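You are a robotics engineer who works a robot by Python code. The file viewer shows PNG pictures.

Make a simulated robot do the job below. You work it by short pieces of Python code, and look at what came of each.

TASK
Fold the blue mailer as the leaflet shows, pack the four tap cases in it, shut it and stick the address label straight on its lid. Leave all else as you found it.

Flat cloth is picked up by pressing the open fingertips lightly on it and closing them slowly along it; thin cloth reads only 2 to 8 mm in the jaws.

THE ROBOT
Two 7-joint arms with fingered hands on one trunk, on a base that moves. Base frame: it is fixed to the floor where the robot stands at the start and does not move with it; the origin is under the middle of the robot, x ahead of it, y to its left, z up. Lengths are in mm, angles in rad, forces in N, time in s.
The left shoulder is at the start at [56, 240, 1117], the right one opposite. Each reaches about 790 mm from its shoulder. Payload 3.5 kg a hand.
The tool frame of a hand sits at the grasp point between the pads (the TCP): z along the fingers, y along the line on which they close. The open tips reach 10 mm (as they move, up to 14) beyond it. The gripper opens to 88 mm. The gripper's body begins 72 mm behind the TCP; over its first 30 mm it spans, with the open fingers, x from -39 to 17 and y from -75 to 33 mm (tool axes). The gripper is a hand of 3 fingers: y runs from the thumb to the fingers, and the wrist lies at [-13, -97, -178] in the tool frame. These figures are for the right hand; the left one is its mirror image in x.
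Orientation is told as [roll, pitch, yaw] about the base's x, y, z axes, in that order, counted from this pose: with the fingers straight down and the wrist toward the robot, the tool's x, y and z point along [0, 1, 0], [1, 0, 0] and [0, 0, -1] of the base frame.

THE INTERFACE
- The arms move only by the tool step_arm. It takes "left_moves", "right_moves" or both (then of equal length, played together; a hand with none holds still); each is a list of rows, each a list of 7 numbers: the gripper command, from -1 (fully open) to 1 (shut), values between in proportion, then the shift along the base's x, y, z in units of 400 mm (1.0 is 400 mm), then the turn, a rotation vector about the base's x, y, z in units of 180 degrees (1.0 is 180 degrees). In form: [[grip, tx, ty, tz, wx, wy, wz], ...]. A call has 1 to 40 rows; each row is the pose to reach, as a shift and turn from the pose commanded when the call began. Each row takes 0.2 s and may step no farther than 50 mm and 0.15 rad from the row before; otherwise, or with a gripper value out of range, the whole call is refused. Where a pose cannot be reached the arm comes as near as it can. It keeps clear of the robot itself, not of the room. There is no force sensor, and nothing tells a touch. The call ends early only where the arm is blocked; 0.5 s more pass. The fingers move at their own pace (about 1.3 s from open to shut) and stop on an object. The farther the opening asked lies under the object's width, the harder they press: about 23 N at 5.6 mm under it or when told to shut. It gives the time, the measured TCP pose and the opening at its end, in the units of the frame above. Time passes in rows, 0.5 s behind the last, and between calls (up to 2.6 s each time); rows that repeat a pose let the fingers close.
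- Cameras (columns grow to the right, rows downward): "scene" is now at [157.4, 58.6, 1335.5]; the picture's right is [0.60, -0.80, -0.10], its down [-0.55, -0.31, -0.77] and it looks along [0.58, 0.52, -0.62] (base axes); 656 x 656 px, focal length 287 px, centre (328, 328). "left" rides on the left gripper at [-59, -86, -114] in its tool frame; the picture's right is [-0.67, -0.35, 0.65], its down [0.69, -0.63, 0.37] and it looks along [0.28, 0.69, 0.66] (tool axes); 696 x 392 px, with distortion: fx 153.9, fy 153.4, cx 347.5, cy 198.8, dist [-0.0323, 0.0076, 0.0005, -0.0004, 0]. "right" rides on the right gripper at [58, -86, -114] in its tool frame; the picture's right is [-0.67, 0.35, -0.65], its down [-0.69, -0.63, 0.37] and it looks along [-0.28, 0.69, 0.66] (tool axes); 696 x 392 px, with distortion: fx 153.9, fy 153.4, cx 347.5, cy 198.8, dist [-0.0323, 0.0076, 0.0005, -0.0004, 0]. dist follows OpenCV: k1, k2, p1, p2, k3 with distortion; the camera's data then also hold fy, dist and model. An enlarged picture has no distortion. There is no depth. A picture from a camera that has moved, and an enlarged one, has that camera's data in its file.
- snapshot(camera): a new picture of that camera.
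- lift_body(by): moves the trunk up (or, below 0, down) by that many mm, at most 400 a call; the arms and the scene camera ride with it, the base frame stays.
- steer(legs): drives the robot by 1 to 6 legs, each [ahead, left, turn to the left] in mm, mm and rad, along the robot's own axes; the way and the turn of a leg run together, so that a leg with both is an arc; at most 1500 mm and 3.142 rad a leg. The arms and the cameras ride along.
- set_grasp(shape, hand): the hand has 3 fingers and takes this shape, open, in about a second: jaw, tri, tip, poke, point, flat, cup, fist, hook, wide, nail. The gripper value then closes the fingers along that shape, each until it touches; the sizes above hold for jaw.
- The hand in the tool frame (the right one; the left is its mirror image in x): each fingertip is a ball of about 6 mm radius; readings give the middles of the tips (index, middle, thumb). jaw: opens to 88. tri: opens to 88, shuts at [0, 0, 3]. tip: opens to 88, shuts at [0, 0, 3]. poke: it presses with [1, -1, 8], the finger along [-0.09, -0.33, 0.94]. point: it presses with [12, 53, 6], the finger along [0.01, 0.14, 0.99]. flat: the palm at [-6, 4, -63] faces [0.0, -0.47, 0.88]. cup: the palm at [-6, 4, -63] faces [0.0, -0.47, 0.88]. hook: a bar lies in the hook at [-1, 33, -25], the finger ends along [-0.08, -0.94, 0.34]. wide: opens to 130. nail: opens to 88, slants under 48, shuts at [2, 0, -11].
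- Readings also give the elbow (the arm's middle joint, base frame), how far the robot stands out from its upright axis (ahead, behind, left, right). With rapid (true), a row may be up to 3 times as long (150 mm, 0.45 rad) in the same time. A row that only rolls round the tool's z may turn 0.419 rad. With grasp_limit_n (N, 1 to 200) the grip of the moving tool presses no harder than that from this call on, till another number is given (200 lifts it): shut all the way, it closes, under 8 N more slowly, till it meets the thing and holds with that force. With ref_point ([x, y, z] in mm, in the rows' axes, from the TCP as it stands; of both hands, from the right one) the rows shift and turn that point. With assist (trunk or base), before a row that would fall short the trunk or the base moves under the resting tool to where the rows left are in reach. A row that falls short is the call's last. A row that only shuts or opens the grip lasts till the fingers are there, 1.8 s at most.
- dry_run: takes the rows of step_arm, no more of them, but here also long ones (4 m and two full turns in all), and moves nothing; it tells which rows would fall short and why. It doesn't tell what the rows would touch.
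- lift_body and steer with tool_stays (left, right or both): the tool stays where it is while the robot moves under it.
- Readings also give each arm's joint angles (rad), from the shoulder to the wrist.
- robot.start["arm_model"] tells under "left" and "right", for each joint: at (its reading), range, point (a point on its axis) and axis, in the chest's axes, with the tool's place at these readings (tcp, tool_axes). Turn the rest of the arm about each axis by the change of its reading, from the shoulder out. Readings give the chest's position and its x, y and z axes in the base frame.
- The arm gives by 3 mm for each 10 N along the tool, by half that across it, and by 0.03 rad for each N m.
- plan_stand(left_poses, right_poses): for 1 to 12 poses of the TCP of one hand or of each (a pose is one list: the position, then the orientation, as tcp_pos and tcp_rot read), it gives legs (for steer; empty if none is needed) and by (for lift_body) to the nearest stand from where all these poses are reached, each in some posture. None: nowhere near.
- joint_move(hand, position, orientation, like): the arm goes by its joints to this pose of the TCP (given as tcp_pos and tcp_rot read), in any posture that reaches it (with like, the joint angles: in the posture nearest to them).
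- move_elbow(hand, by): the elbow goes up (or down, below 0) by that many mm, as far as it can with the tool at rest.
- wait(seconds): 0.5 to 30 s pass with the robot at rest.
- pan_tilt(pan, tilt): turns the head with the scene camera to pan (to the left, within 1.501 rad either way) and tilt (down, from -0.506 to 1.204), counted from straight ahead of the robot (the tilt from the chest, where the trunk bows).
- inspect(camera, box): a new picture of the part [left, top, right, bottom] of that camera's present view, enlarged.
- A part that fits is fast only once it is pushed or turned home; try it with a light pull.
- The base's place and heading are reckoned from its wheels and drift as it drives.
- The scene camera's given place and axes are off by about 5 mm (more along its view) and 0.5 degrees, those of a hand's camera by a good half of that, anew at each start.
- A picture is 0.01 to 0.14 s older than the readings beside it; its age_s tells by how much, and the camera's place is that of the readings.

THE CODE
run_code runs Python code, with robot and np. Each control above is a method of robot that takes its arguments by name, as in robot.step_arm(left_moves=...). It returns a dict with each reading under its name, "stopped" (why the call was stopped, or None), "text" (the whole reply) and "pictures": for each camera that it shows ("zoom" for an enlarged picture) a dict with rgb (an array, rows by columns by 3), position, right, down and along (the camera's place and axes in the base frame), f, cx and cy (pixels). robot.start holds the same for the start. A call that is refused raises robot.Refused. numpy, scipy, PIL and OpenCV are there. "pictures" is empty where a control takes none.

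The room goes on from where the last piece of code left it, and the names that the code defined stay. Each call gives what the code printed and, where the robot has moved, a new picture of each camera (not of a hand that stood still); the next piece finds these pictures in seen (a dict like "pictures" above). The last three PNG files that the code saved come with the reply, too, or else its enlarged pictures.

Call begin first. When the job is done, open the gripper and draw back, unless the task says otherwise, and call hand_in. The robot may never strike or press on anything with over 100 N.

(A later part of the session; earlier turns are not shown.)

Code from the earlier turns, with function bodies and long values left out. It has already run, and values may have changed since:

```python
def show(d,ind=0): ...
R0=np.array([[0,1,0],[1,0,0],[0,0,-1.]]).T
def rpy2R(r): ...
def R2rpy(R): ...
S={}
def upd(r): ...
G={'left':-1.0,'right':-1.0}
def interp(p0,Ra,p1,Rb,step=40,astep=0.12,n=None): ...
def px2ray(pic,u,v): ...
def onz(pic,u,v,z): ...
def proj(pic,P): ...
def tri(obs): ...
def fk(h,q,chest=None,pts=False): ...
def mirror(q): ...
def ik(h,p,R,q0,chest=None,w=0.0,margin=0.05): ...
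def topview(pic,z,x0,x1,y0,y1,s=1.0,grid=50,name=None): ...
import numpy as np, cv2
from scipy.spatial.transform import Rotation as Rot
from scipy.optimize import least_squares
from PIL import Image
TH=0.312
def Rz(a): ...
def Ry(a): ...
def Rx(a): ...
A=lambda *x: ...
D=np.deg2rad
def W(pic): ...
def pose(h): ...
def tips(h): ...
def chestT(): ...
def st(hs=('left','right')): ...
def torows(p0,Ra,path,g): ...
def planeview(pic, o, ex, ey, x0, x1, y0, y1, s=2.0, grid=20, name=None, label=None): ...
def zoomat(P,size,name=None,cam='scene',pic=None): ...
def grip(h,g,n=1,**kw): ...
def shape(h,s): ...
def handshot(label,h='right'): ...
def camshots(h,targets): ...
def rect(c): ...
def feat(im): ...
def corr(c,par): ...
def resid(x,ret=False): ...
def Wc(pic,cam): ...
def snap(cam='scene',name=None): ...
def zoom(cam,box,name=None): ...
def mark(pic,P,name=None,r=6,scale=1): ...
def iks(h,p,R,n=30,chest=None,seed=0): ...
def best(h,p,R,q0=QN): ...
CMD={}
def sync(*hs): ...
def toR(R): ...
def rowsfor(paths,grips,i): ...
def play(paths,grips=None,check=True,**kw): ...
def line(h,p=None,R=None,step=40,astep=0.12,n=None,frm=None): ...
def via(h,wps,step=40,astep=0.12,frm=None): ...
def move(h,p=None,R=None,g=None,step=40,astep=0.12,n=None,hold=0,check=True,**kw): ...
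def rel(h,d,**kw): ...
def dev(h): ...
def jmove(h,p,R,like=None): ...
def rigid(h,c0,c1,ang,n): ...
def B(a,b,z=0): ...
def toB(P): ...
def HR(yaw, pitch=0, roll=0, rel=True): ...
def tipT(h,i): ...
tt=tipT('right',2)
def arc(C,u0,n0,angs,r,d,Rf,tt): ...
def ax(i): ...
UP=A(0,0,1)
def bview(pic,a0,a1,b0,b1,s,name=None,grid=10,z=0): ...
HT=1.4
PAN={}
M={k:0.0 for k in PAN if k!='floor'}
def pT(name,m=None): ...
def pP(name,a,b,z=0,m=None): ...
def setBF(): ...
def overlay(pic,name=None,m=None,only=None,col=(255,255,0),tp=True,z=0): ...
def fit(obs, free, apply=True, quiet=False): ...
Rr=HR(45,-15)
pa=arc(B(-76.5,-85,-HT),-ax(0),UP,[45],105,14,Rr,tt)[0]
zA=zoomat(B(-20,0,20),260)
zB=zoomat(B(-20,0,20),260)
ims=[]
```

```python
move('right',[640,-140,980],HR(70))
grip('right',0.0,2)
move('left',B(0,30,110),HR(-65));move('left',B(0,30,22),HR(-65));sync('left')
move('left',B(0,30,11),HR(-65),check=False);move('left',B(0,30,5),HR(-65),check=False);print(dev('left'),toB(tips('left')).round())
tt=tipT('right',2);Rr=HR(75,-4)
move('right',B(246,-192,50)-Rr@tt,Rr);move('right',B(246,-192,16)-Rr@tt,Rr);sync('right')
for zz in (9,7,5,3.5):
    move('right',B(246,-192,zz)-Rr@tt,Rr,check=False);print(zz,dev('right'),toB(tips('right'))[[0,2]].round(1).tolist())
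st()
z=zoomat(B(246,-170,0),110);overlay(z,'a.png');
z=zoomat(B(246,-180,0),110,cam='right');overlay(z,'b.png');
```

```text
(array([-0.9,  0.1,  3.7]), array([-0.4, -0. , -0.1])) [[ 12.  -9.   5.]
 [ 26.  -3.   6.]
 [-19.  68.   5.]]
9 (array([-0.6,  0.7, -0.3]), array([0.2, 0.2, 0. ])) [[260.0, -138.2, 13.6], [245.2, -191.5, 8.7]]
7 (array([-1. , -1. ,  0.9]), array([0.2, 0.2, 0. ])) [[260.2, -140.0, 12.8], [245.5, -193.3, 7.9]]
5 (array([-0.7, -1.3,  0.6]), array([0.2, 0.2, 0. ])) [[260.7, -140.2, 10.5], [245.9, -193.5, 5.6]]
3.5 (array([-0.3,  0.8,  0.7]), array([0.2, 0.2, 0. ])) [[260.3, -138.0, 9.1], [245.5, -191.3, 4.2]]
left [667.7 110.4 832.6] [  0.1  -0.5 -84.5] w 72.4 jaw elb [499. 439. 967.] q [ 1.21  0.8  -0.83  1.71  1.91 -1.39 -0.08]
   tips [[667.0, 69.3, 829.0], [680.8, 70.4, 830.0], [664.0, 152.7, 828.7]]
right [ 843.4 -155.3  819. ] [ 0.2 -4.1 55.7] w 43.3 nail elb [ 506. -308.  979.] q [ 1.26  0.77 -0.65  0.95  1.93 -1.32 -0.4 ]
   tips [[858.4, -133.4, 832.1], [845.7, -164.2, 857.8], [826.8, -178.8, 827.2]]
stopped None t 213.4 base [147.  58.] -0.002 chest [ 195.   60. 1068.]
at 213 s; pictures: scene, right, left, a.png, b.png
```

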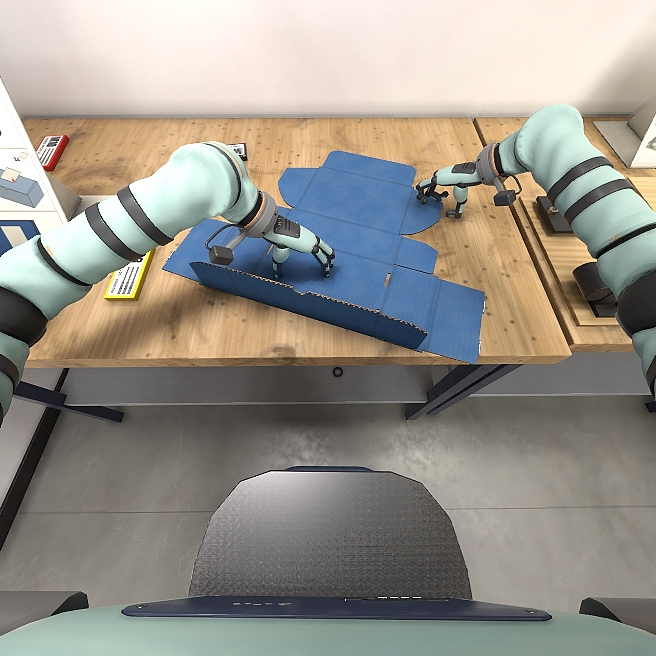

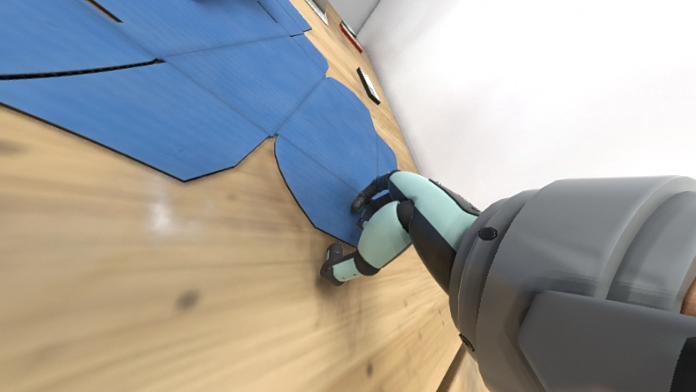

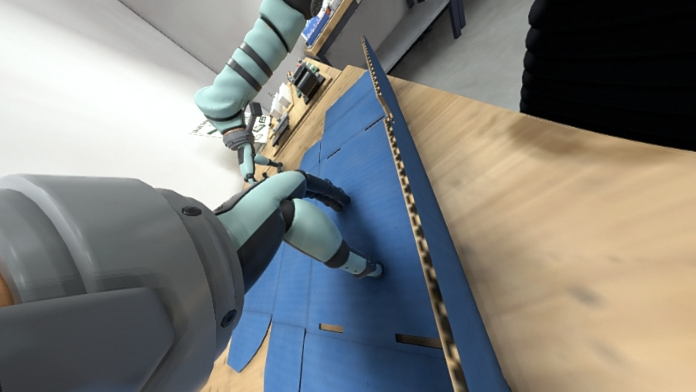

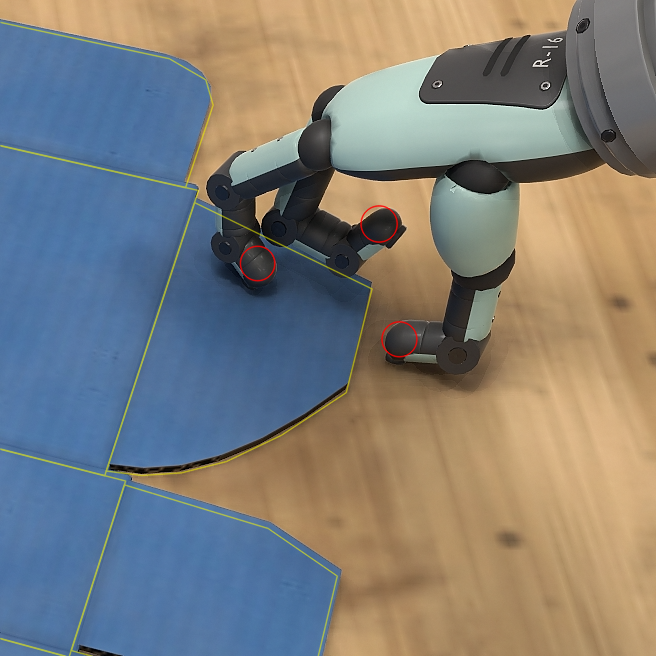

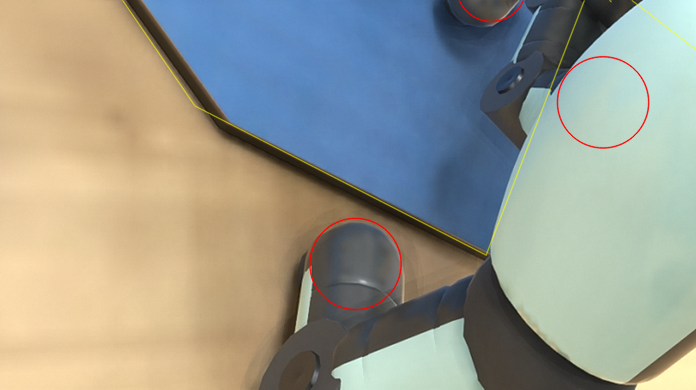

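```python
for zz in (2,1):
    move('right',B(246,-191,zz)-Rr@tt,Rr,check=False);print(zz,dev('right'),toB(tips('right'))[[0,2]].round(1).tolist())
ims=[]
for bb in (-184,-180,-176):
    move('right',B(246,bb,1.5)-Rr@tt,Rr,check=False,step=2);print(bb,dev('right'),toB(tips('right'))[[0,2]].round(1).tolist())
    z=zoomat(B(246,-180,0),80,cam='right');ims.append(z['rgb'])
Image.fromarray(np.vstack(ims)).save('b.png')
z=zoomat(B(246,-170,0),110);overlay(z,'a.png');
```

```text
2 (array([-0.9,  0.8,  0.1]), array([0.2, 0.2, 0. ])) [[259.7, -137.3, 7.0], [244.9, -190.6, 2.1]]
1 (array([-0.8,  0.5,  1. ]), array([0.2, 0.2, 0.3])) [[259.8, -137.5, 6.9], [245.2, -190.9, 2.0]]
-184 (array([-0.6, -1.1,  1.5]), array([-0.2, -0.2,  0.1])) [[260.5, -132.0, 7.9], [244.7, -186.0, 3.8]]
-180 (array([-0.9, -1.2,  0.8]), array([-0.2, -0.2,  0.1])) [[260.2, -128.2, 7.2], [245.6, -183.0, 3.1]]
-176 (array([-1.7, -2.4,  0.4]), array([-0.2, -0.2,  0.1])) [[259.9, -125.5, 6.8], [245.9, -180.7, 3.5]]
at 217 s; pictures: scene, right, b.png, a.png
```

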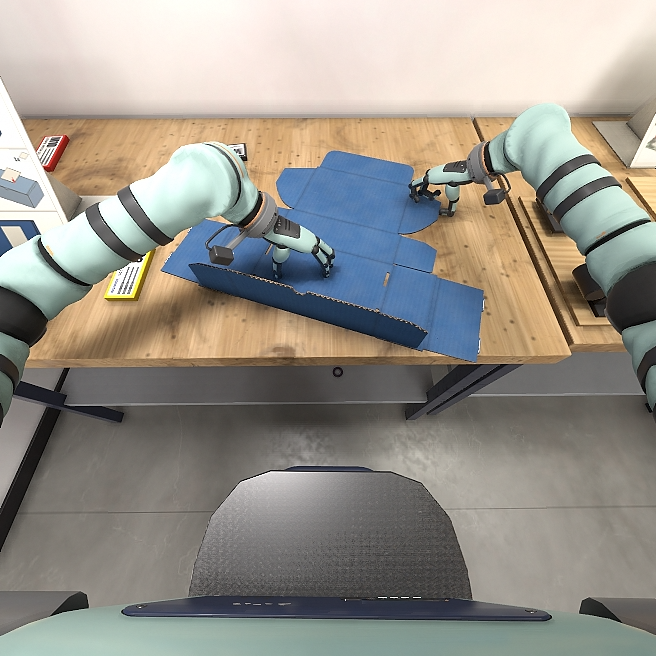

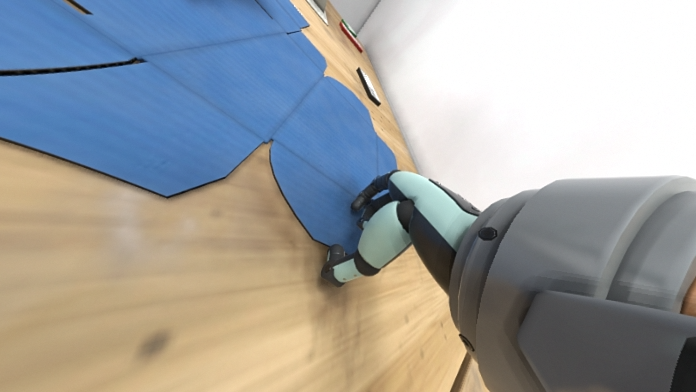

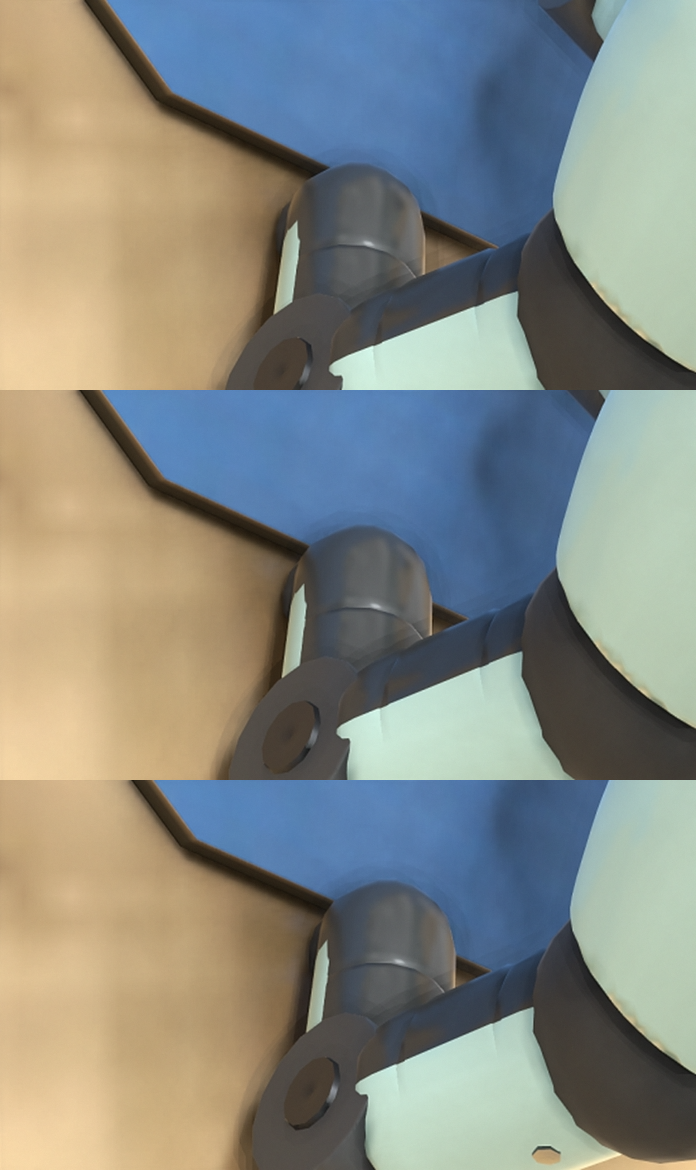

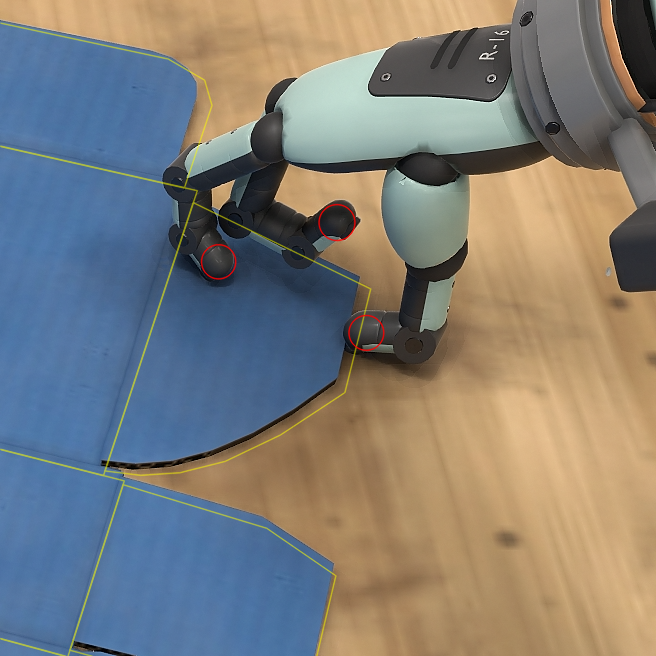

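```python
ims=[]
for bb,zz in ((-175,6),(-174,14)):
    move('right',B(246,bb,zz)-Rr@tt,Rr,check=False,step=2);print(bb,dev('right'),toB(tips('right'))[[0,2]].round(1).tolist())
    z=zoomat(B(246,-180,zz),100,cam='right');ims.append(z['rgb'])
Image.fromarray(np.vstack(ims)).save('b.png')
z=zoomat(B(246,-170,0),110);overlay(z,'a.png');
```

```text
-175 (array([-1.2, -0.1,  0.8]), array([-0.1, -0.3,  0.2])) [[259.5, -122.2, 11.7], [244.2, -176.3, 7.4]]
-174 (array([-1. ,  0.8,  0.4]), array([-0.1, -0.3,  0.1])) [[259.5, -120.3, 19.3], [245.0, -174.7, 14.7]]
at 220 s; pictures: scene, right, b.png, a.png
```

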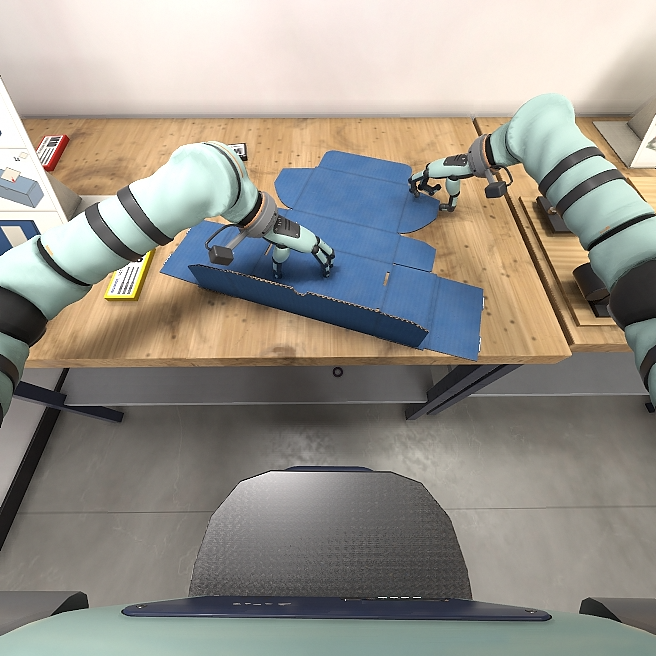

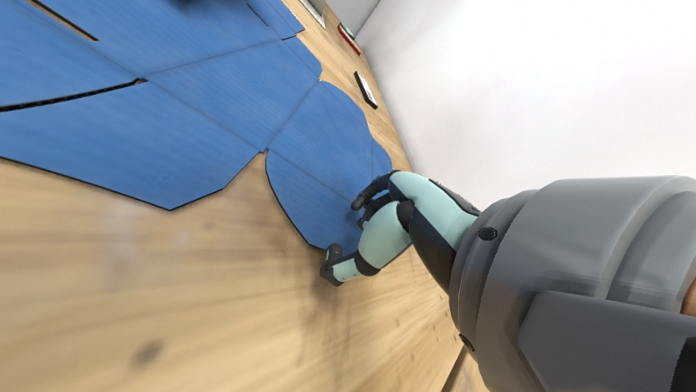

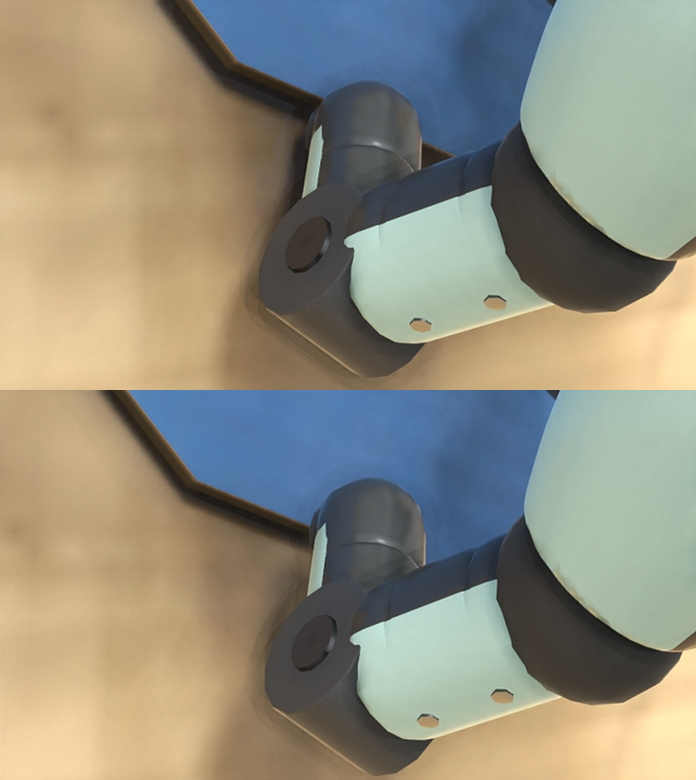

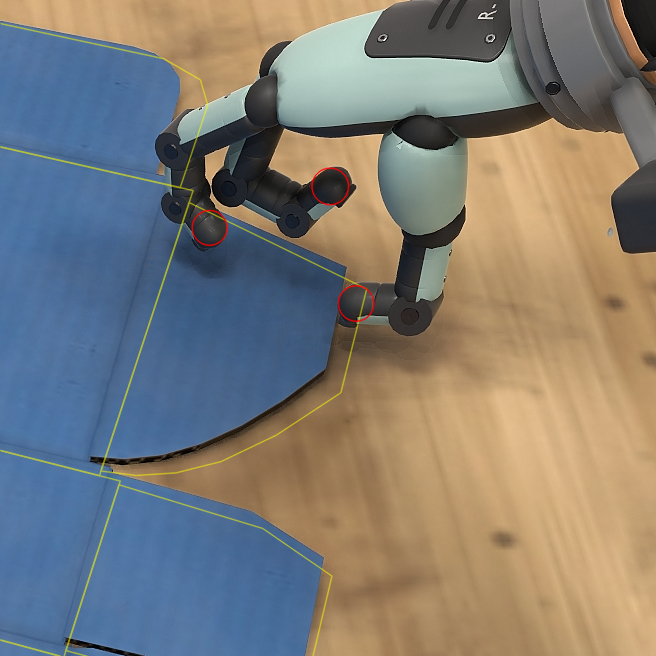

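```python
rel('right',[0,0,80]);rel('left',[0,0,110])
play({'right':line('right',[600,-200,980],HR(20,0,rel=False)),'left':line('left',[600,300,980],HR(-20,0,rel=False))})
from matplotlib.path import Path as MP
```

```text
Traceback (most recent call last):
  File "code40", line 4, in <module>
    from matplotlib.path import Path as MP
ModuleNotFoundError: No module named 'matplotlib'
at 225 s; pictures: scene, right, left
```

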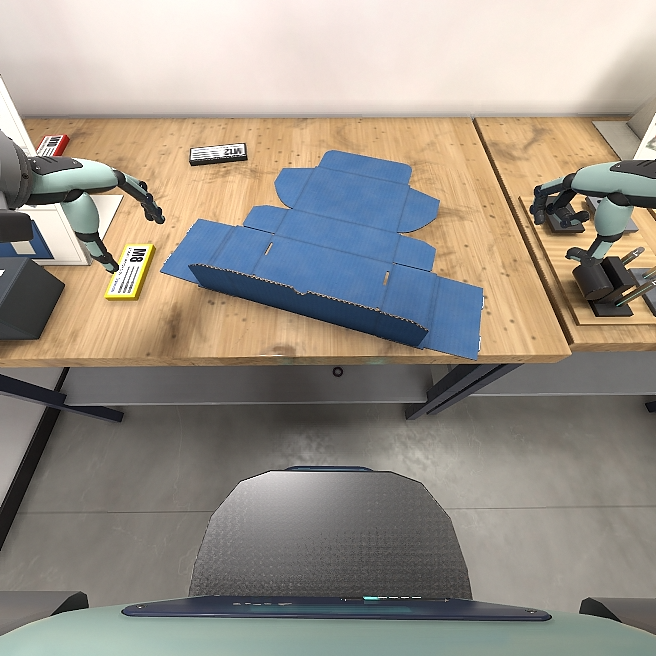

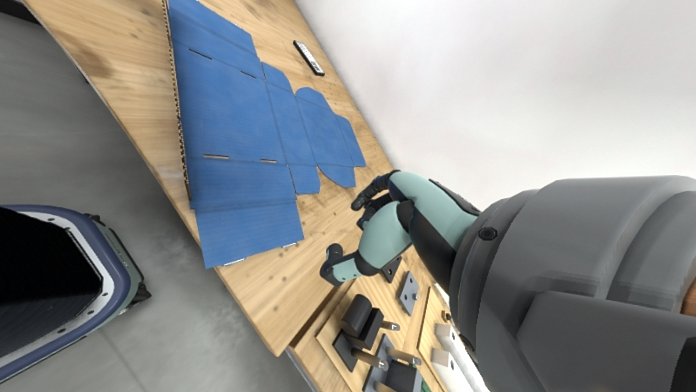

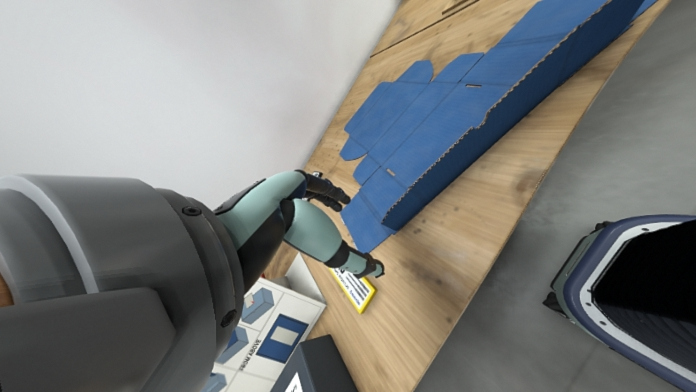

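```python
from scipy.ndimage import map_coordinates
def inpoly(poly,pts):
    poly=np.array(poly,float);x,y=pts[:,0],pts[:,1];ins=np.zeros(len(pts),bool)
    for i in range(len(poly)):
        x1,y1=poly[i];x2,y2=poly[(i+1)%len(poly)]
        if y1==y2: continue
        ins^=((y1>y)!=(y2>y))&(x<(x2-x1)*(y-y1)/(y2-y1)+x1)
    return ins
SAMP=[]
for k,(par,hp,od,poly) in PAN.items():
    P=np.array(poly,float);cen=P.mean(0)
    for i in range(len(P)):
        p,q=P[i],P[(i+1)%len(P)];L=np.linalg.norm(q-p)
        if L<12: continue
        e=(q-p)/L;n=A(e[1],-e[0])
        if n@((p+q)/2-cen)<0: n=-n
        for t in np.arange(4,L-3,7):
            x=p+e*t;out=(x+n*0.6)[None]
            if any(inpoly(PAN[j][3],out)[0] for j in PAN if j!=k): continue
            if k=='F' and abs(x[1])<16: continue
            SAMP.append((k,x,e,n))
def robotcaps():
    caps=[]
    for h in('left','right'):
        p,R=pose(h);_,_,P,_=fk(h,S[h+'_joint angles'],pts=True);sx=1 if h=='right' else -1
        T=lambda x,y,z:p+R@A(sx*x,y,z)
        caps+=[(P[1],P[3],65),(P[3],P[5],58),(P[5],T(-10,-55,-115),42),(T(-8,-50,-100),T(-2,22,-65),24),(T(0,-60,-110),T(58,-86,-114),14),(T(58,-86,-114),T(58,-95,-125),26)]
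        tp=tips(h);caps+=[(T(6,25,-65),tp[0],17),(T(-9,25,-65),tp[1],17),(T(5,-28,-70),tp[2],19)]
    return caps
def blocked(o,P,caps):
    bl=np.zeros(len(P),bool);d=P-o;L=np.linalg.norm(d,axis=1);d=d/L[:,None]
    for a,b,r in caps:
        for t in np.linspace(0,1,max(2,int(np.linalg.norm(b-a)/r*2)+1)):
            c=a+(b-a)*t-o
            if np.linalg.norm(c)<r*1.3: continue
            s_=np.clip(d@c,0,L);bl|=np.linalg.norm(c-d*s_[:,None],axis=1)<r
    return bl
def autofit(pics,free,ranges=(14,8,5,3),apply=True,caps=None,use=None,verbose=True):
    pics=pics if isinstance(pics,list) else [pics];m=dict(M);caps=robotcaps() if caps is None else caps
    Bl=[]
    for pic in pics:
        im=pic['rgb'].astype(float);Bl.append(cv2.GaussianBlur((im[...,2]-im[...,0])/(im.sum(2)+40),(0,0),0.7))
    SM=[s_ for s_ in SAMP if use is None or s_[0] in use]
    ks=np.array([s_[0] for s_ in SM]);X=np.array([s_[1] for s_ in SM]);E=np.array([s_[2] for s_ in SM]);N=np.array([s_[3] for s_ in SM])
    def w3(m,XY,Z,idx):
        out=np.zeros((len(idx),3))
        for k in set(ks[idx]):
            R,t=pT(k,m);j=ks[idx]==k;out[j]=np.c_[XY[idx][j],Z[idx][j]]@R.T+t
        return out
    allidx=np.arange(len(SM));x0=np.array([M[k] for k in free],float)
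    for rg in ranges:
        data=[]
        for pic,b in zip(pics,Bl):
            o=pic['position'];Z=np.zeros(len(SM));vis=np.ones(len(SM),bool)
            for k in set(ks):
                R,t=pT(k,m);j=ks==k;P=np.c_[X[j],np.zeros(j.sum())]@R.T+t;dv=(o-P)/np.linalg.norm(o-P,axis=1)[:,None]
                c=dv@R[:,2];Z[j]=np.where(c>0,0,-2.8);vis[j]=abs(c)>0.12
            P=w3(m,X,Z,allidx)
            for k in PAN:
                R,t=pT(k,m);ol=(o-t)@R;Pl=(P-t)@R;ol=ol+A(0,0,HT);Pl=Pl+A(0,0,HT)
                s_=ol[2]/(ol[2]-Pl[:,2]+1e-9);hit=ol+(Pl-ol)*s_[:,None]
                vis&=~((s_>0)&((1-s_)*np.linalg.norm(Pl-ol,axis=1)>6)&inpoly(PAN[k][3],hit[:,:2])&(ks!=k))
            vis&=~blocked(o,P,caps);vis&=((P-o)@pic['along'])>30
            uv=proj(pic,P);tg=proj(pic,w3(m,X+E,Z,allidx))-uv;nn=proj(pic,w3(m,X+N,Z,allidx))-uv
            tg/=np.linalg.norm(tg,axis=1)[:,None];n2=np.c_[tg[:,1],-tg[:,0]];n2*=np.sign((n2*nn).sum(1))[:,None]
            H,Wd=b.shape;vis&=(uv[:,0]>5)&(uv[:,0]<Wd-5)&(uv[:,1]>5)&(uv[:,1]<H-5)
            mmpp=((P-o)@pic['along'])/pic['f'];idx=[];tgt=[]
            for i in np.where(vis)[0]:
                Rp=max(3,rg/mmpp[i]);s_=np.arange(-Rp-2,Rp+2.01,0.5);Q=uv[i]+s_[:,None]*n2[i]
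                pr=np.mean([map_coordinates(b,[Q[:,1]-0.5+dd*tg[i,1],Q[:,0]-0.5+dd*tg[i,0]],order=1,mode='nearest') for dd in(-2,-1,0,1,2)],0)
                g=pr[:-6]-pr[6:];sc_=np.where(pr[:-6]>0.13,np.minimum(g,0.2)+0.2*g,0)*(1-0.5*(abs(s_[3:-3])/Rp)**2)
                j=sc_.argmax()
                if sc_[j]<0.06: continue
                jj=slice(max(0,j-3),j+4);wg=np.maximum(g[jj],0)**3
                idx.append(i);tgt.append(uv[i]+n2[i]*(s_[3:-3][jj]@wg/wg.sum()))
            if idx: idx=np.array(idx);data.append((pic,idx,np.array(tgt),n2[idx],mmpp[idx],Z))
        def f(x):
            mm=dict(m);mm.update(zip(free,x))
            return np.concatenate([((proj(pic,w3(mm,X,Z,idx))-tgt)*n2).sum(1)*sc for pic,idx,tgt,n2,sc,Z in data]+[0.03*(x-x0)])
        s=least_squares(f,[m[k] for k in free],loss='cauchy',f_scale=max(1,rg/5));m.update(zip(free,map(float,s.x)))
    r=s.fun[:-len(free)];kk=np.concatenate([ks[d[1]] for d in data])
    if verbose: print({k:round(m[k],1) for k in free},'n',len(r),'med',np.median(abs(r)).round(2),'inl',{str(k):int(((kk==k)&(abs(r)<1.5)).sum()) for k in sorted(set(kk))})
    if apply: M.update(m);setBF()
zA=zoomat(B(40,0,0),400)
autofit(zA,['x','y','yaw','F','eFL','eFR']);overlay(zA,'a.png');
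```

```text
{'x': 659.5, 'y': 82.3, 'yaw': -17.5, 'F': 88.2, 'eFL': -0.8, 'eFR': -0.6} n 323 med 0.24 inl {'F': 28, 'K': 1, 'eFL': 18, 'eFR': 23, 'eKL': 16, 'eKR': 17, 'fL': 27, 'fR': 27, 'iL': 37, 'iR': 37, 'lid': 3, 'sL': 14, 'sR': 14, 'tuck': 45}
at 225 s; pictures: a.png
```

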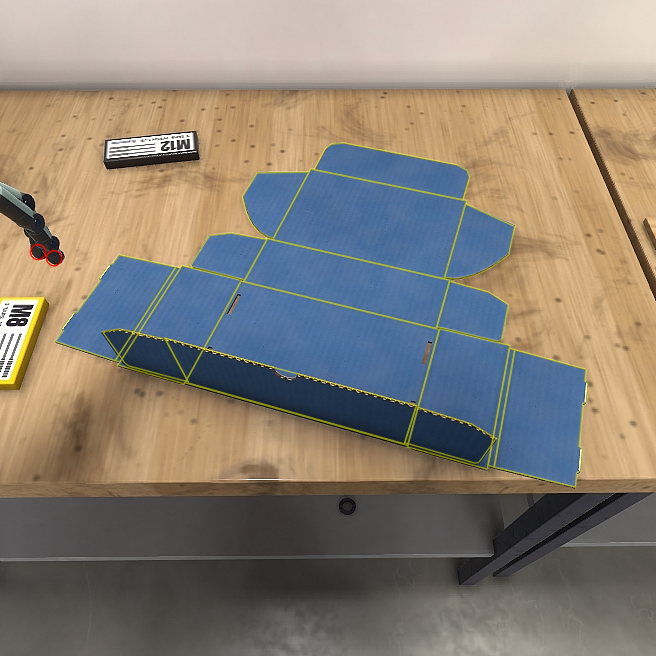

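```python
shape('right','jaw')
def gw(w): return 1-2*w/88
aw=-76.5-1.4
Rl=HR(-15);Rr=HR(15)
G['left']=G['right']=gw(45)
play({'left':line('left',B(aw,95,125),Rl),'right':line('right',B(aw,-95,125),Rr)});sync()
play({'left':line('left',B(aw,95,55),Rl,step=20),'right':line('right',B(aw,-95,55),Rr,step=20)})
st();print(toB(tips('left')).round(),toB(tips('right')).round())
z=zoomat(B(-70,0,60),300);overlay(z,'a.png');
```

```text
left [613.3 197.6 877.8] [ -0.    0.1 -32.4] w 44.1 jaw elb [ 444.  534. 1037.] q [ 1.22  1.24 -0.88  2.34  1.46 -1.43  1.25]
   tips [[634.5, 177.8, 873.9], [642.5, 189.1, 875.1], [588.7, 212.5, 875.7]]
right [557.3  17.3 878.9] [ 0.   0.1 -2.5] w 44.0 jaw elb [ 542. -268. 1094.] q [ 1.76  0.78 -1.38  2.39  1.72 -2.16  2.76]
   tips [[586.4, 20.6, 876.7], [585.3, 6.9, 875.9], [528.0, 18.5, 876.4]]
stopped None t 229.5 base [147.  58.] -0.002 chest [ 197.   62. 1063.]
[[ -53.   84.   51.]
 [ -48.   97.   52.]
 [-107.  103.   53.]] [[ -51.  -81.   54.]
 [ -48.  -94.   53.]
 [-106. -100.   53.]]
at 229 s; pictures: scene, right, left, a.png
```

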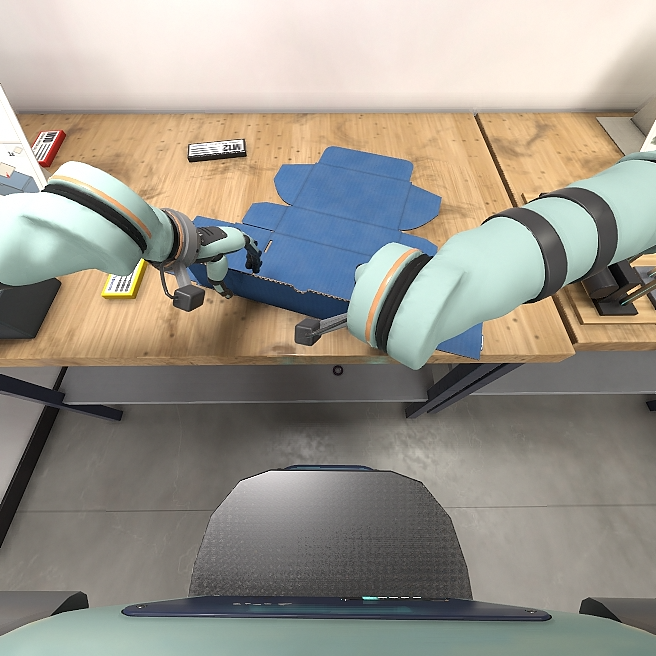

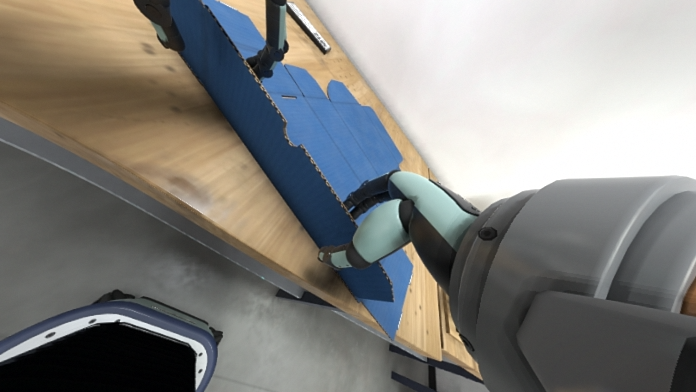

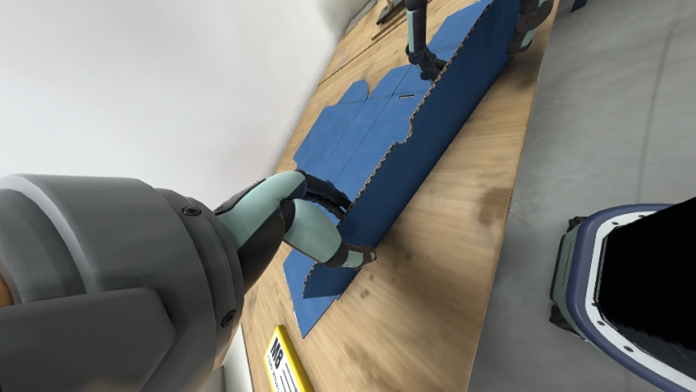

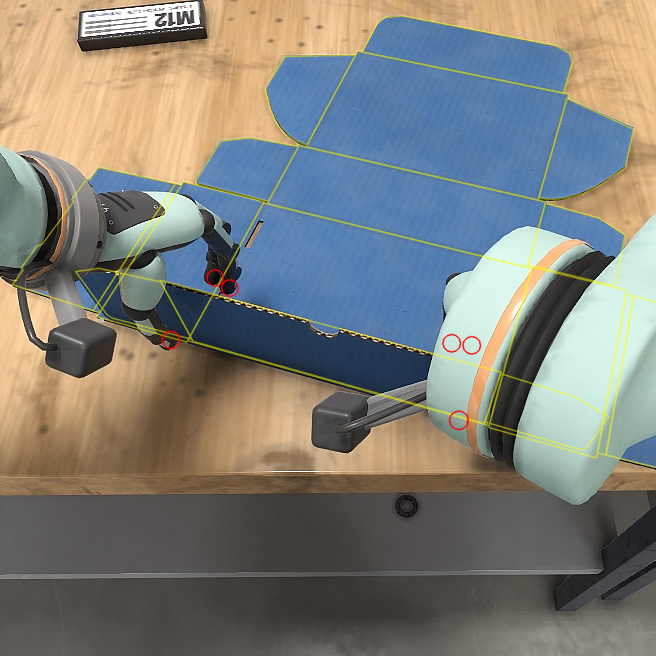

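```python
def grip2(gl,gr,n=2,**kw):
    G['left'],G['right']=gl,gr
    return upd(robot.step_arm(left_moves=[[gl,0,0,0,0,0,0]]*n,right_moves=[[gr,0,0,0,0,0,0]]*n,**kw))
grip2(1,1,grasp_limit_n=12);print(S['left_width'],S['right_width'],toB(tips('left')).round(),toB(tips('right')).round())
c0=B(aw,0,0);c1=A(c0[0]+10,95,c0[2]+4)
play({h:rigid(h,c0,c1,D(17.5),10) for h in('left','right')});print(dev('left'),dev('right'))
upd(robot.steer(legs=[[-98,0,0]]));sync();st()
M.update(x=574,y=95,yaw=0);setBF()
z=zoomat(B(40,0,0),400);autofit(z,['x','y','yaw','F']);overlay(z,'a.png');
```

```text
0.2 0.0 [[-78.  88.  54.]
 [-75. 106.  56.]
 [-88.  97.  52.]] [[ -75.  -88.   51.]
 [ -74. -104.   52.]
 [ -85.  -95.   52.]]
(array([-0.3,  0.8,  0.1]), array([ 0.1, -0. , -0. ])) (array([-0.3,  0.7,  0.1]), array([-0.3,  0.1, -0.1]))
left [495.4 193.2 884. ] [  0.2  -0.2 -15. ] w 0.2 jaw elb [ 364.  514. 1043.] q [ 1.35  1.18 -0.99  2.45  1.46 -1.76  1.85]
   tips [[495.7, 187.5, 879.9], [498.4, 202.4, 883.3], [485.7, 194.0, 880.6]]
right [494.6   2.  883. ] [-0.3  0.1 15.1] w 0.0 jaw elb [ 421. -321. 1045.] q [ 1.52  0.92 -1.14  2.34  1.5  -1.9   2.06]
   tips [[496.7, 8.3, 880.2], [497.7, -7.0, 881.0], [486.6, 0.5, 880.5]]
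stopped None t 236.2 base [53. 63.] 0.001 chest [  97.   63. 1064.]
{'x': 570.7, 'y': 96.7, 'yaw': 0.5, 'F': 90.2} n 150 med 0.33 inl {'F': 14, 'eFL': 2, 'eFR': 4, 'eKL': 14, 'eKR': 6, 'fL': 27, 'fR': 27, 'iL': 2, 'lid': 3, 'sL': 1, 'sR': 0, 'tuck': 45}
at 236 s; pictures: scene, right, left, a.png
```

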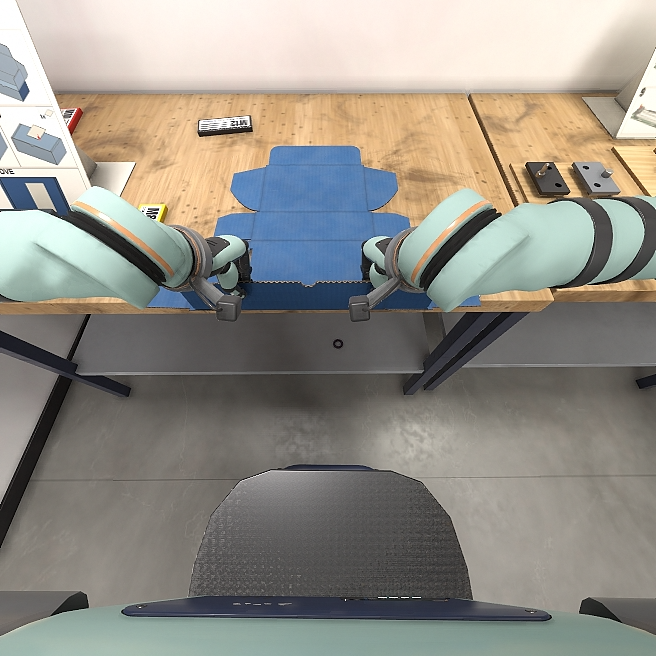

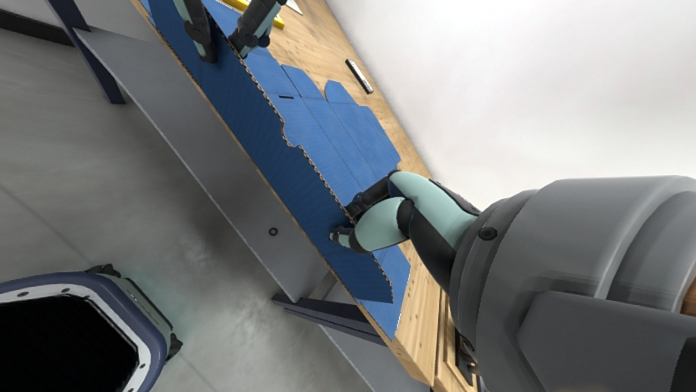

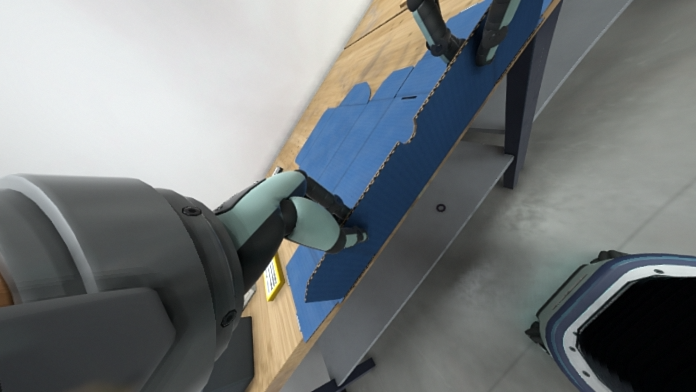

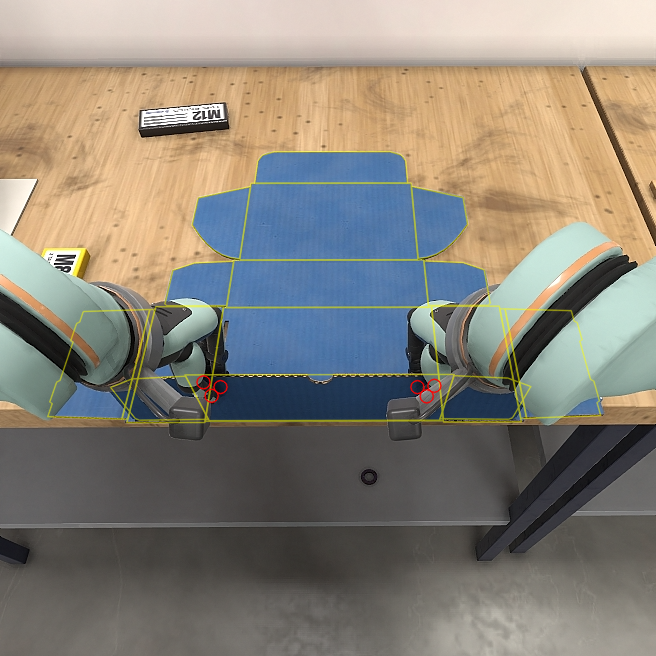

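```python
play({h:line(h,CMD[h][0]+A(0,0,-4)) for h in('left','right')})
grip2(gw(50),gw(50),grasp_limit_n=200)
play({h:line(h,CMD[h][0]+A(0,0,80)) for h in('left','right')})
play({'left':line('left',[520,260,1000],HR(-35)),'right':line('right',[520,-170,1000],HR(35))})
def basepose():
    b=S['robot x, y, heading'];return (Rz(-TH)@A(b[0],b[1],0))[:2],b[2]-TH
def drive(x,y,hd,**kw):
    p,h=basepose();dh=D(hd)-h;d=(Rz(-h)@A(x-p[0],y-p[1],0))[:2]
    # arc leg: displacement = V(dh) @ leg
    if abs(dh)>1e-3:
        V=np.array([[np.sin(dh),-(1-np.cos(dh))],[1-np.cos(dh),np.sin(dh)]])/dh;d=np.linalg.solve(V,d)
    r=upd(robot.steer(legs=[[float(d[0]),float(d[1]),float(dh)]],**kw));sync()
    if r['stopped']: print('STOPPED',r['stopped'])
    print('base',basepose()[0].round(),np.rad2deg(basepose()[1]).round(1))
def lift(by,**kw):
    r=upd(robot.lift_body(by=by,**kw));sync()
    if r['stopped']: print('STOPPED',r['stopped'])
def look(P):
    cp,cR=chestT();d=(np.array(P)-(cp+cR@A(100,0,250)))@cR
    upd(robot.pan_tilt(pan=float(np.clip(np.arctan2(d[1],d[0]),-1.5,1.5)),tilt=float(np.clip(np.arctan2(-d[2],np.hypot(d[0],d[1])),-0.5,1.2))))
lift(50)
drive(125,40,25,tool_stays='both');st()
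look([680,80,850])
z=zoomat(B(60,0,0),420);autofit(z,['x','y','yaw','F']);overlay(z,'a.png');
```

```text
base [96. 43.] 16.5
left [ 521.4  255.5 1049.2] [ -0.2   0.  -34.7] w 49.5 jaw elb [ 282.  544. 1150.] q [ 1.5   1.11 -0.86  2.07  1.94 -1.48  0.86]
   tips [[544.6, 233.1, 1045.2], [551.9, 245.1, 1046.1], [495.6, 273.9, 1045.6]]
right [ 522.4 -171.8 1048. ] [ 0.3 -0.2 35.4] w 48.3 jaw elb [ 225. -413. 1290.] q [ 1.14  2.42 -0.87  2.49  2.24 -0.77  0.4 ]
   tips [[544.0, -150.5, 1044.3], [552.6, -161.5, 1044.4], [497.1, -189.4, 1044.4]]
stopped None t 246.1 base [96. 43.] 0.288 chest [ 124.   50. 1118.]
{'x': 572.6, 'y': 95.2, 'yaw': 0.4, 'F': 86.8} n 336 med 0.27 inl {'F': 28, 'K': 0, 'eFL': 22, 'eFR': 25, 'eKL': 17, 'eKR': 17, 'fL': 27, 'fR': 27, 'iL': 37, 'iR': 37, 'lid': 3, 'sL': 14, 'sR': 14, 'tuck': 45}
at 247 s; pictures: scene, right, left, a.png
```

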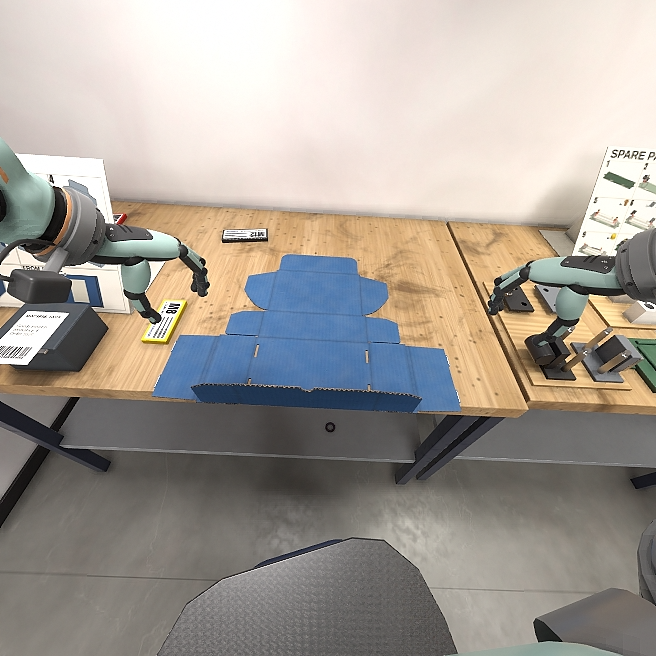

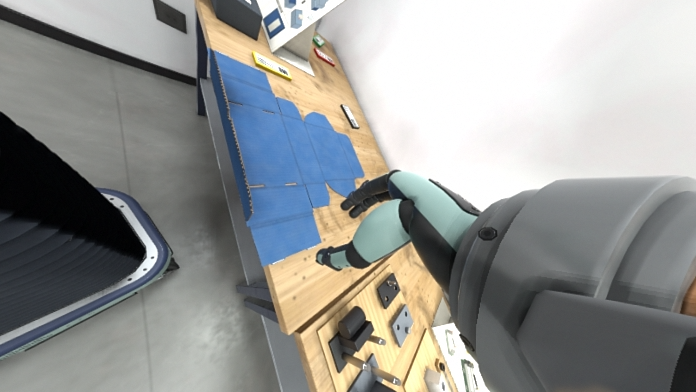

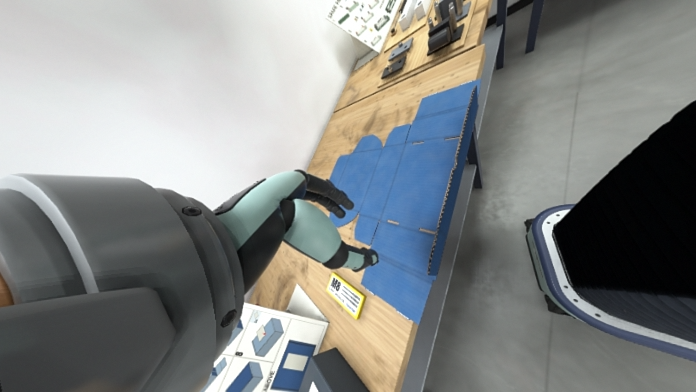

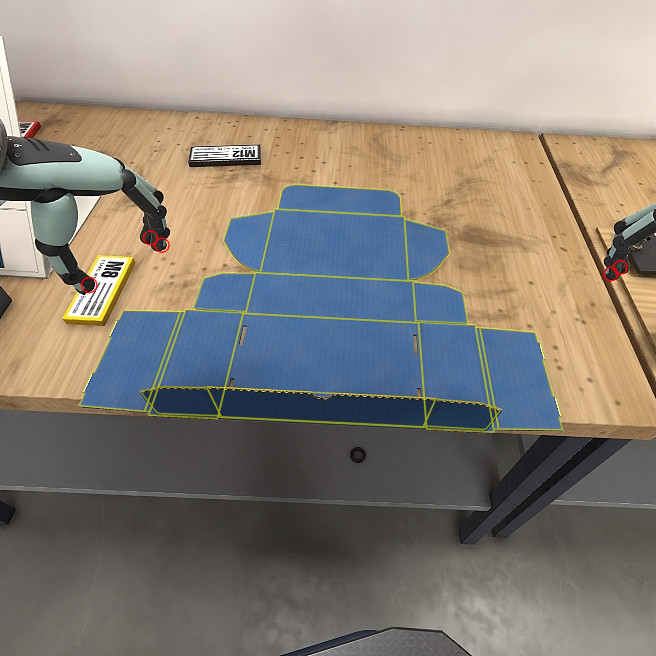

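```python
q,e,ea=best('right',[680,-150,1000],HR(70));print(q.round(2),e,ea)
jmove('right',[680,-150,1000],HR(70),like=q)
drive(125,40,25,tool_stays='both');st()
look([680,80,850])
shape('right','flat');tf=tipT('right',1);print(S['right_fingertips'])
def lidstate(th):
    m=dict(M);e=min(th,37)/37;m.update(K=th,lid=22*e,fR=15*e);return m
def lidpose(th,bb=-145):
    m=lidstate(th);P=pP('fR',240,bb,-9,m)
    R=Rot.from_rotvec(-ax(1)*D(0.5*(th+m['lid']))).as_matrix()@HR(80,-20-min(th,25)*0.8)
    return P-R@tf,R
q=np.array(S['right_joint angles'])
for th in (0,10,20,37,55,70,85,95):
    p,R=lidpose(th);q,e,ea=ik('right',p,R,q,w=1,margin=0.1);_,_,P,_=fk('right',q,pts=True)
    print(th,(p+R@tf).round(),q.round(2),round(e,1),round(ea,3),'elb',P[3].round(),'wr',P[5].round())
```

```text
[ 0.73  1.26 -0.09  1.7   2.24 -1.77  0.06] 0.015549027744845909 0.00011139416736520803
base [127.  35.] 24.9
left [ 521.6  255.4 1048.9] [ -0.5   0.  -34.4] w 49.5 jaw elb [ 276.  536. 1147.] q [ 1.56  0.96 -0.9   2.04  1.93 -1.48  0.84]
   tips [[544.9, 233.1, 1044.9], [552.1, 245.2, 1045.7], [495.7, 273.7, 1045.3]]
right [ 680.1 -150.7  999.7] [ 0.2 -0.2 70.4] w 48.3 jaw elb [ 445. -404. 1066.] q [ 0.14  1.39  0.42  1.91  2.3  -1.67  0.07]
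   tips [[685.5, -120.8, 996.0], [698.9, -125.0, 996.2], [669.4, -179.6, 996.1]]
stopped None t 252.1 base [127.  35.] 0.435 chest [ 151.   50. 1119.]
[[8.8, 77.0, -16.4], [-8.6, 87.2, -13.6], [38.9, 44.2, -37.9]]
0 [814. -48. 814.] [ 0.52  0.76  0.23  1.01  2.09 -1.68 -0.92] 0.0 0.0 elb [ 493. -275.  921.] wr [ 780. -275.  905.]
10 [811. -48. 854.] [ 0.48  0.72  0.34  1.08  2.17 -1.65 -1.05] 0.0 0.0 elb [ 480. -275.  909.] wr [ 767. -286.  907.]
20 [797. -49. 891.] [ 0.45  0.66  0.44  1.14  2.26 -1.67 -1.18] 0.0 0.0 elb [ 469. -270.  897.] wr [ 755. -292.  904.]
37 [755. -49. 943.] [ 0.35  0.59  0.54  1.41  2.32 -1.66 -1.27] 0.0 0.0 elb [ 438. -274.  877.] wr [ 719. -293.  930.]
55 [713. -50. 969.] [ 0.25  0.53  0.61  1.64  2.31 -1.63 -1.31] 0.0 0.0 elb [ 406. -277.  862.] wr [ 679. -293.  951.]
70 [672. -50. 980.] [ 0.17  0.46  0.66  1.8   2.32 -1.63 -1.37] 0.0 0.0 elb [ 376. -275.  849.] wr [ 642. -294.  958.]
85 [630. -50. 981.] [ 0.09  0.37  0.71  1.94  2.35 -1.65 -1.46] 0.0 0.0 elb [ 342. -267.  837.] wr [ 603. -294.  954.]
95 [603. -50. 975.] [ 0.04  0.3   0.73  2.01  2.38 -1.68 -1.55] 0.0 0.0 elb [ 318. -258.  830.] wr [ 578. -294.  946.]
at 254 s; pictures: scene, right
```

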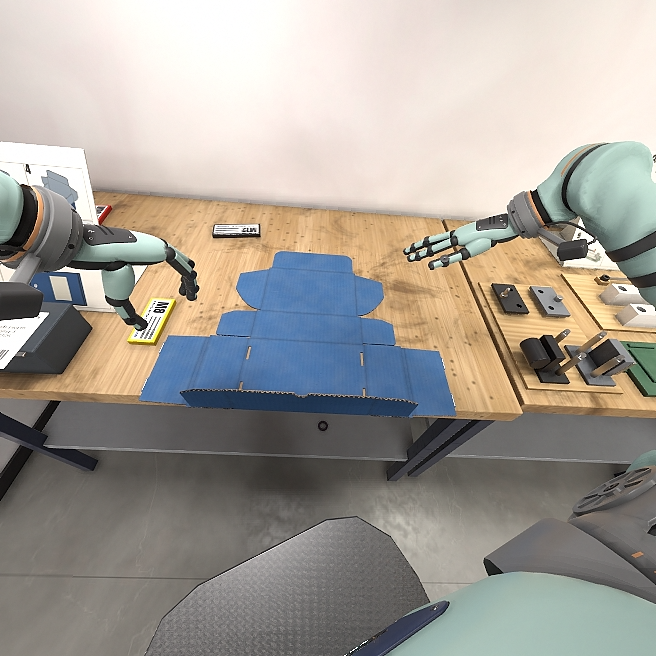

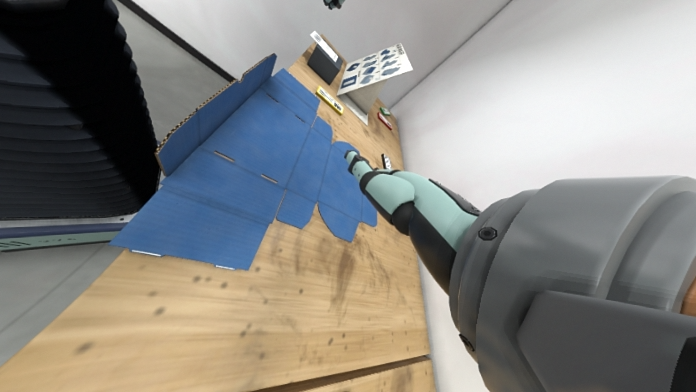

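```python
z=zoomat(B(60,0,0),420);autofit(z,['x','y','yaw','F'])
Rr=HR(80,-15)
move('right',B(240,-200,70)-Rr@tf,Rr);st(['right'])
move('right',B(240,-200,20)-Rr@tf,Rr,step=20);sync('right')
move('right',B(240,-200,8)-Rr@tf,Rr,step=20);print(toB(tips('right')).round())
Rl=HR(-15);Pw=pP('F',-76.5-55,-40,-1.4)
move('left',Pw+A(2,0,70),Rl,g=gw(45));sync('left');move('left',Pw+A(2,0,0),Rl,step=20)
st()
z=zoomat(B(60,0,0),420);overlay(z,'a.png');
```

```text
{'x': 572.9, 'y': 94.4, 'yaw': 0.3, 'F': 86.9} n 328 med 0.24 inl {'F': 28, 'K': 0, 'eFL': 22, 'eFR': 23, 'eKL': 17, 'eKR': 17, 'fL': 27, 'fR': 27, 'iL': 37, 'iR': 37, 'lid': 3, 'sL': 14, 'sR': 14, 'tuck': 45}
right [ 789.5 -182.7  856.5] [ -0.2 -15.4  80.2] w 0.0 flat elb [ 492. -325.  973.] q [ 0.47  1.    0.22  1.14  2.28 -1.79 -0.71]
   tips [[792.0, -112.0, 894.6], [812.1, -103.9, 896.2], [762.5, -142.7, 906.3]]
stopped None t 255.7 base [127.  35.] 0.435 chest [ 151.   49. 1119.]
[[ 220. -207.    9.]
 [ 241. -199.   11.]
 [ 191. -237.   22.]]
left [496.6  52.6 876.1] [ -0.2   0.1 -14.8] w 45.3 jaw elb [ 393.  378. 1087.] q [ 1.64  0.28 -1.44  2.01  1.24 -1.64  1.97]
   tips [[522.8, 39.9, 873.3], [527.4, 53.6, 873.6], [469.1, 59.6, 874.1]]
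right [ 791.7 -182.   794.8] [  0.4 -15.   80. ] w 0.0 flat elb [ 489. -309.  949.] q [ 0.48  0.91  0.2   1.02  2.19 -1.75 -0.86]
   tips [[794.7, -111.1, 832.5], [814.8, -103.0, 833.9], [765.3, -141.7, 844.7]]
stopped None t 260.7 base [127.  35.] 0.435 chest [ 153.   49. 1118.]
at 261 s; pictures: scene, right, left, a.png
```

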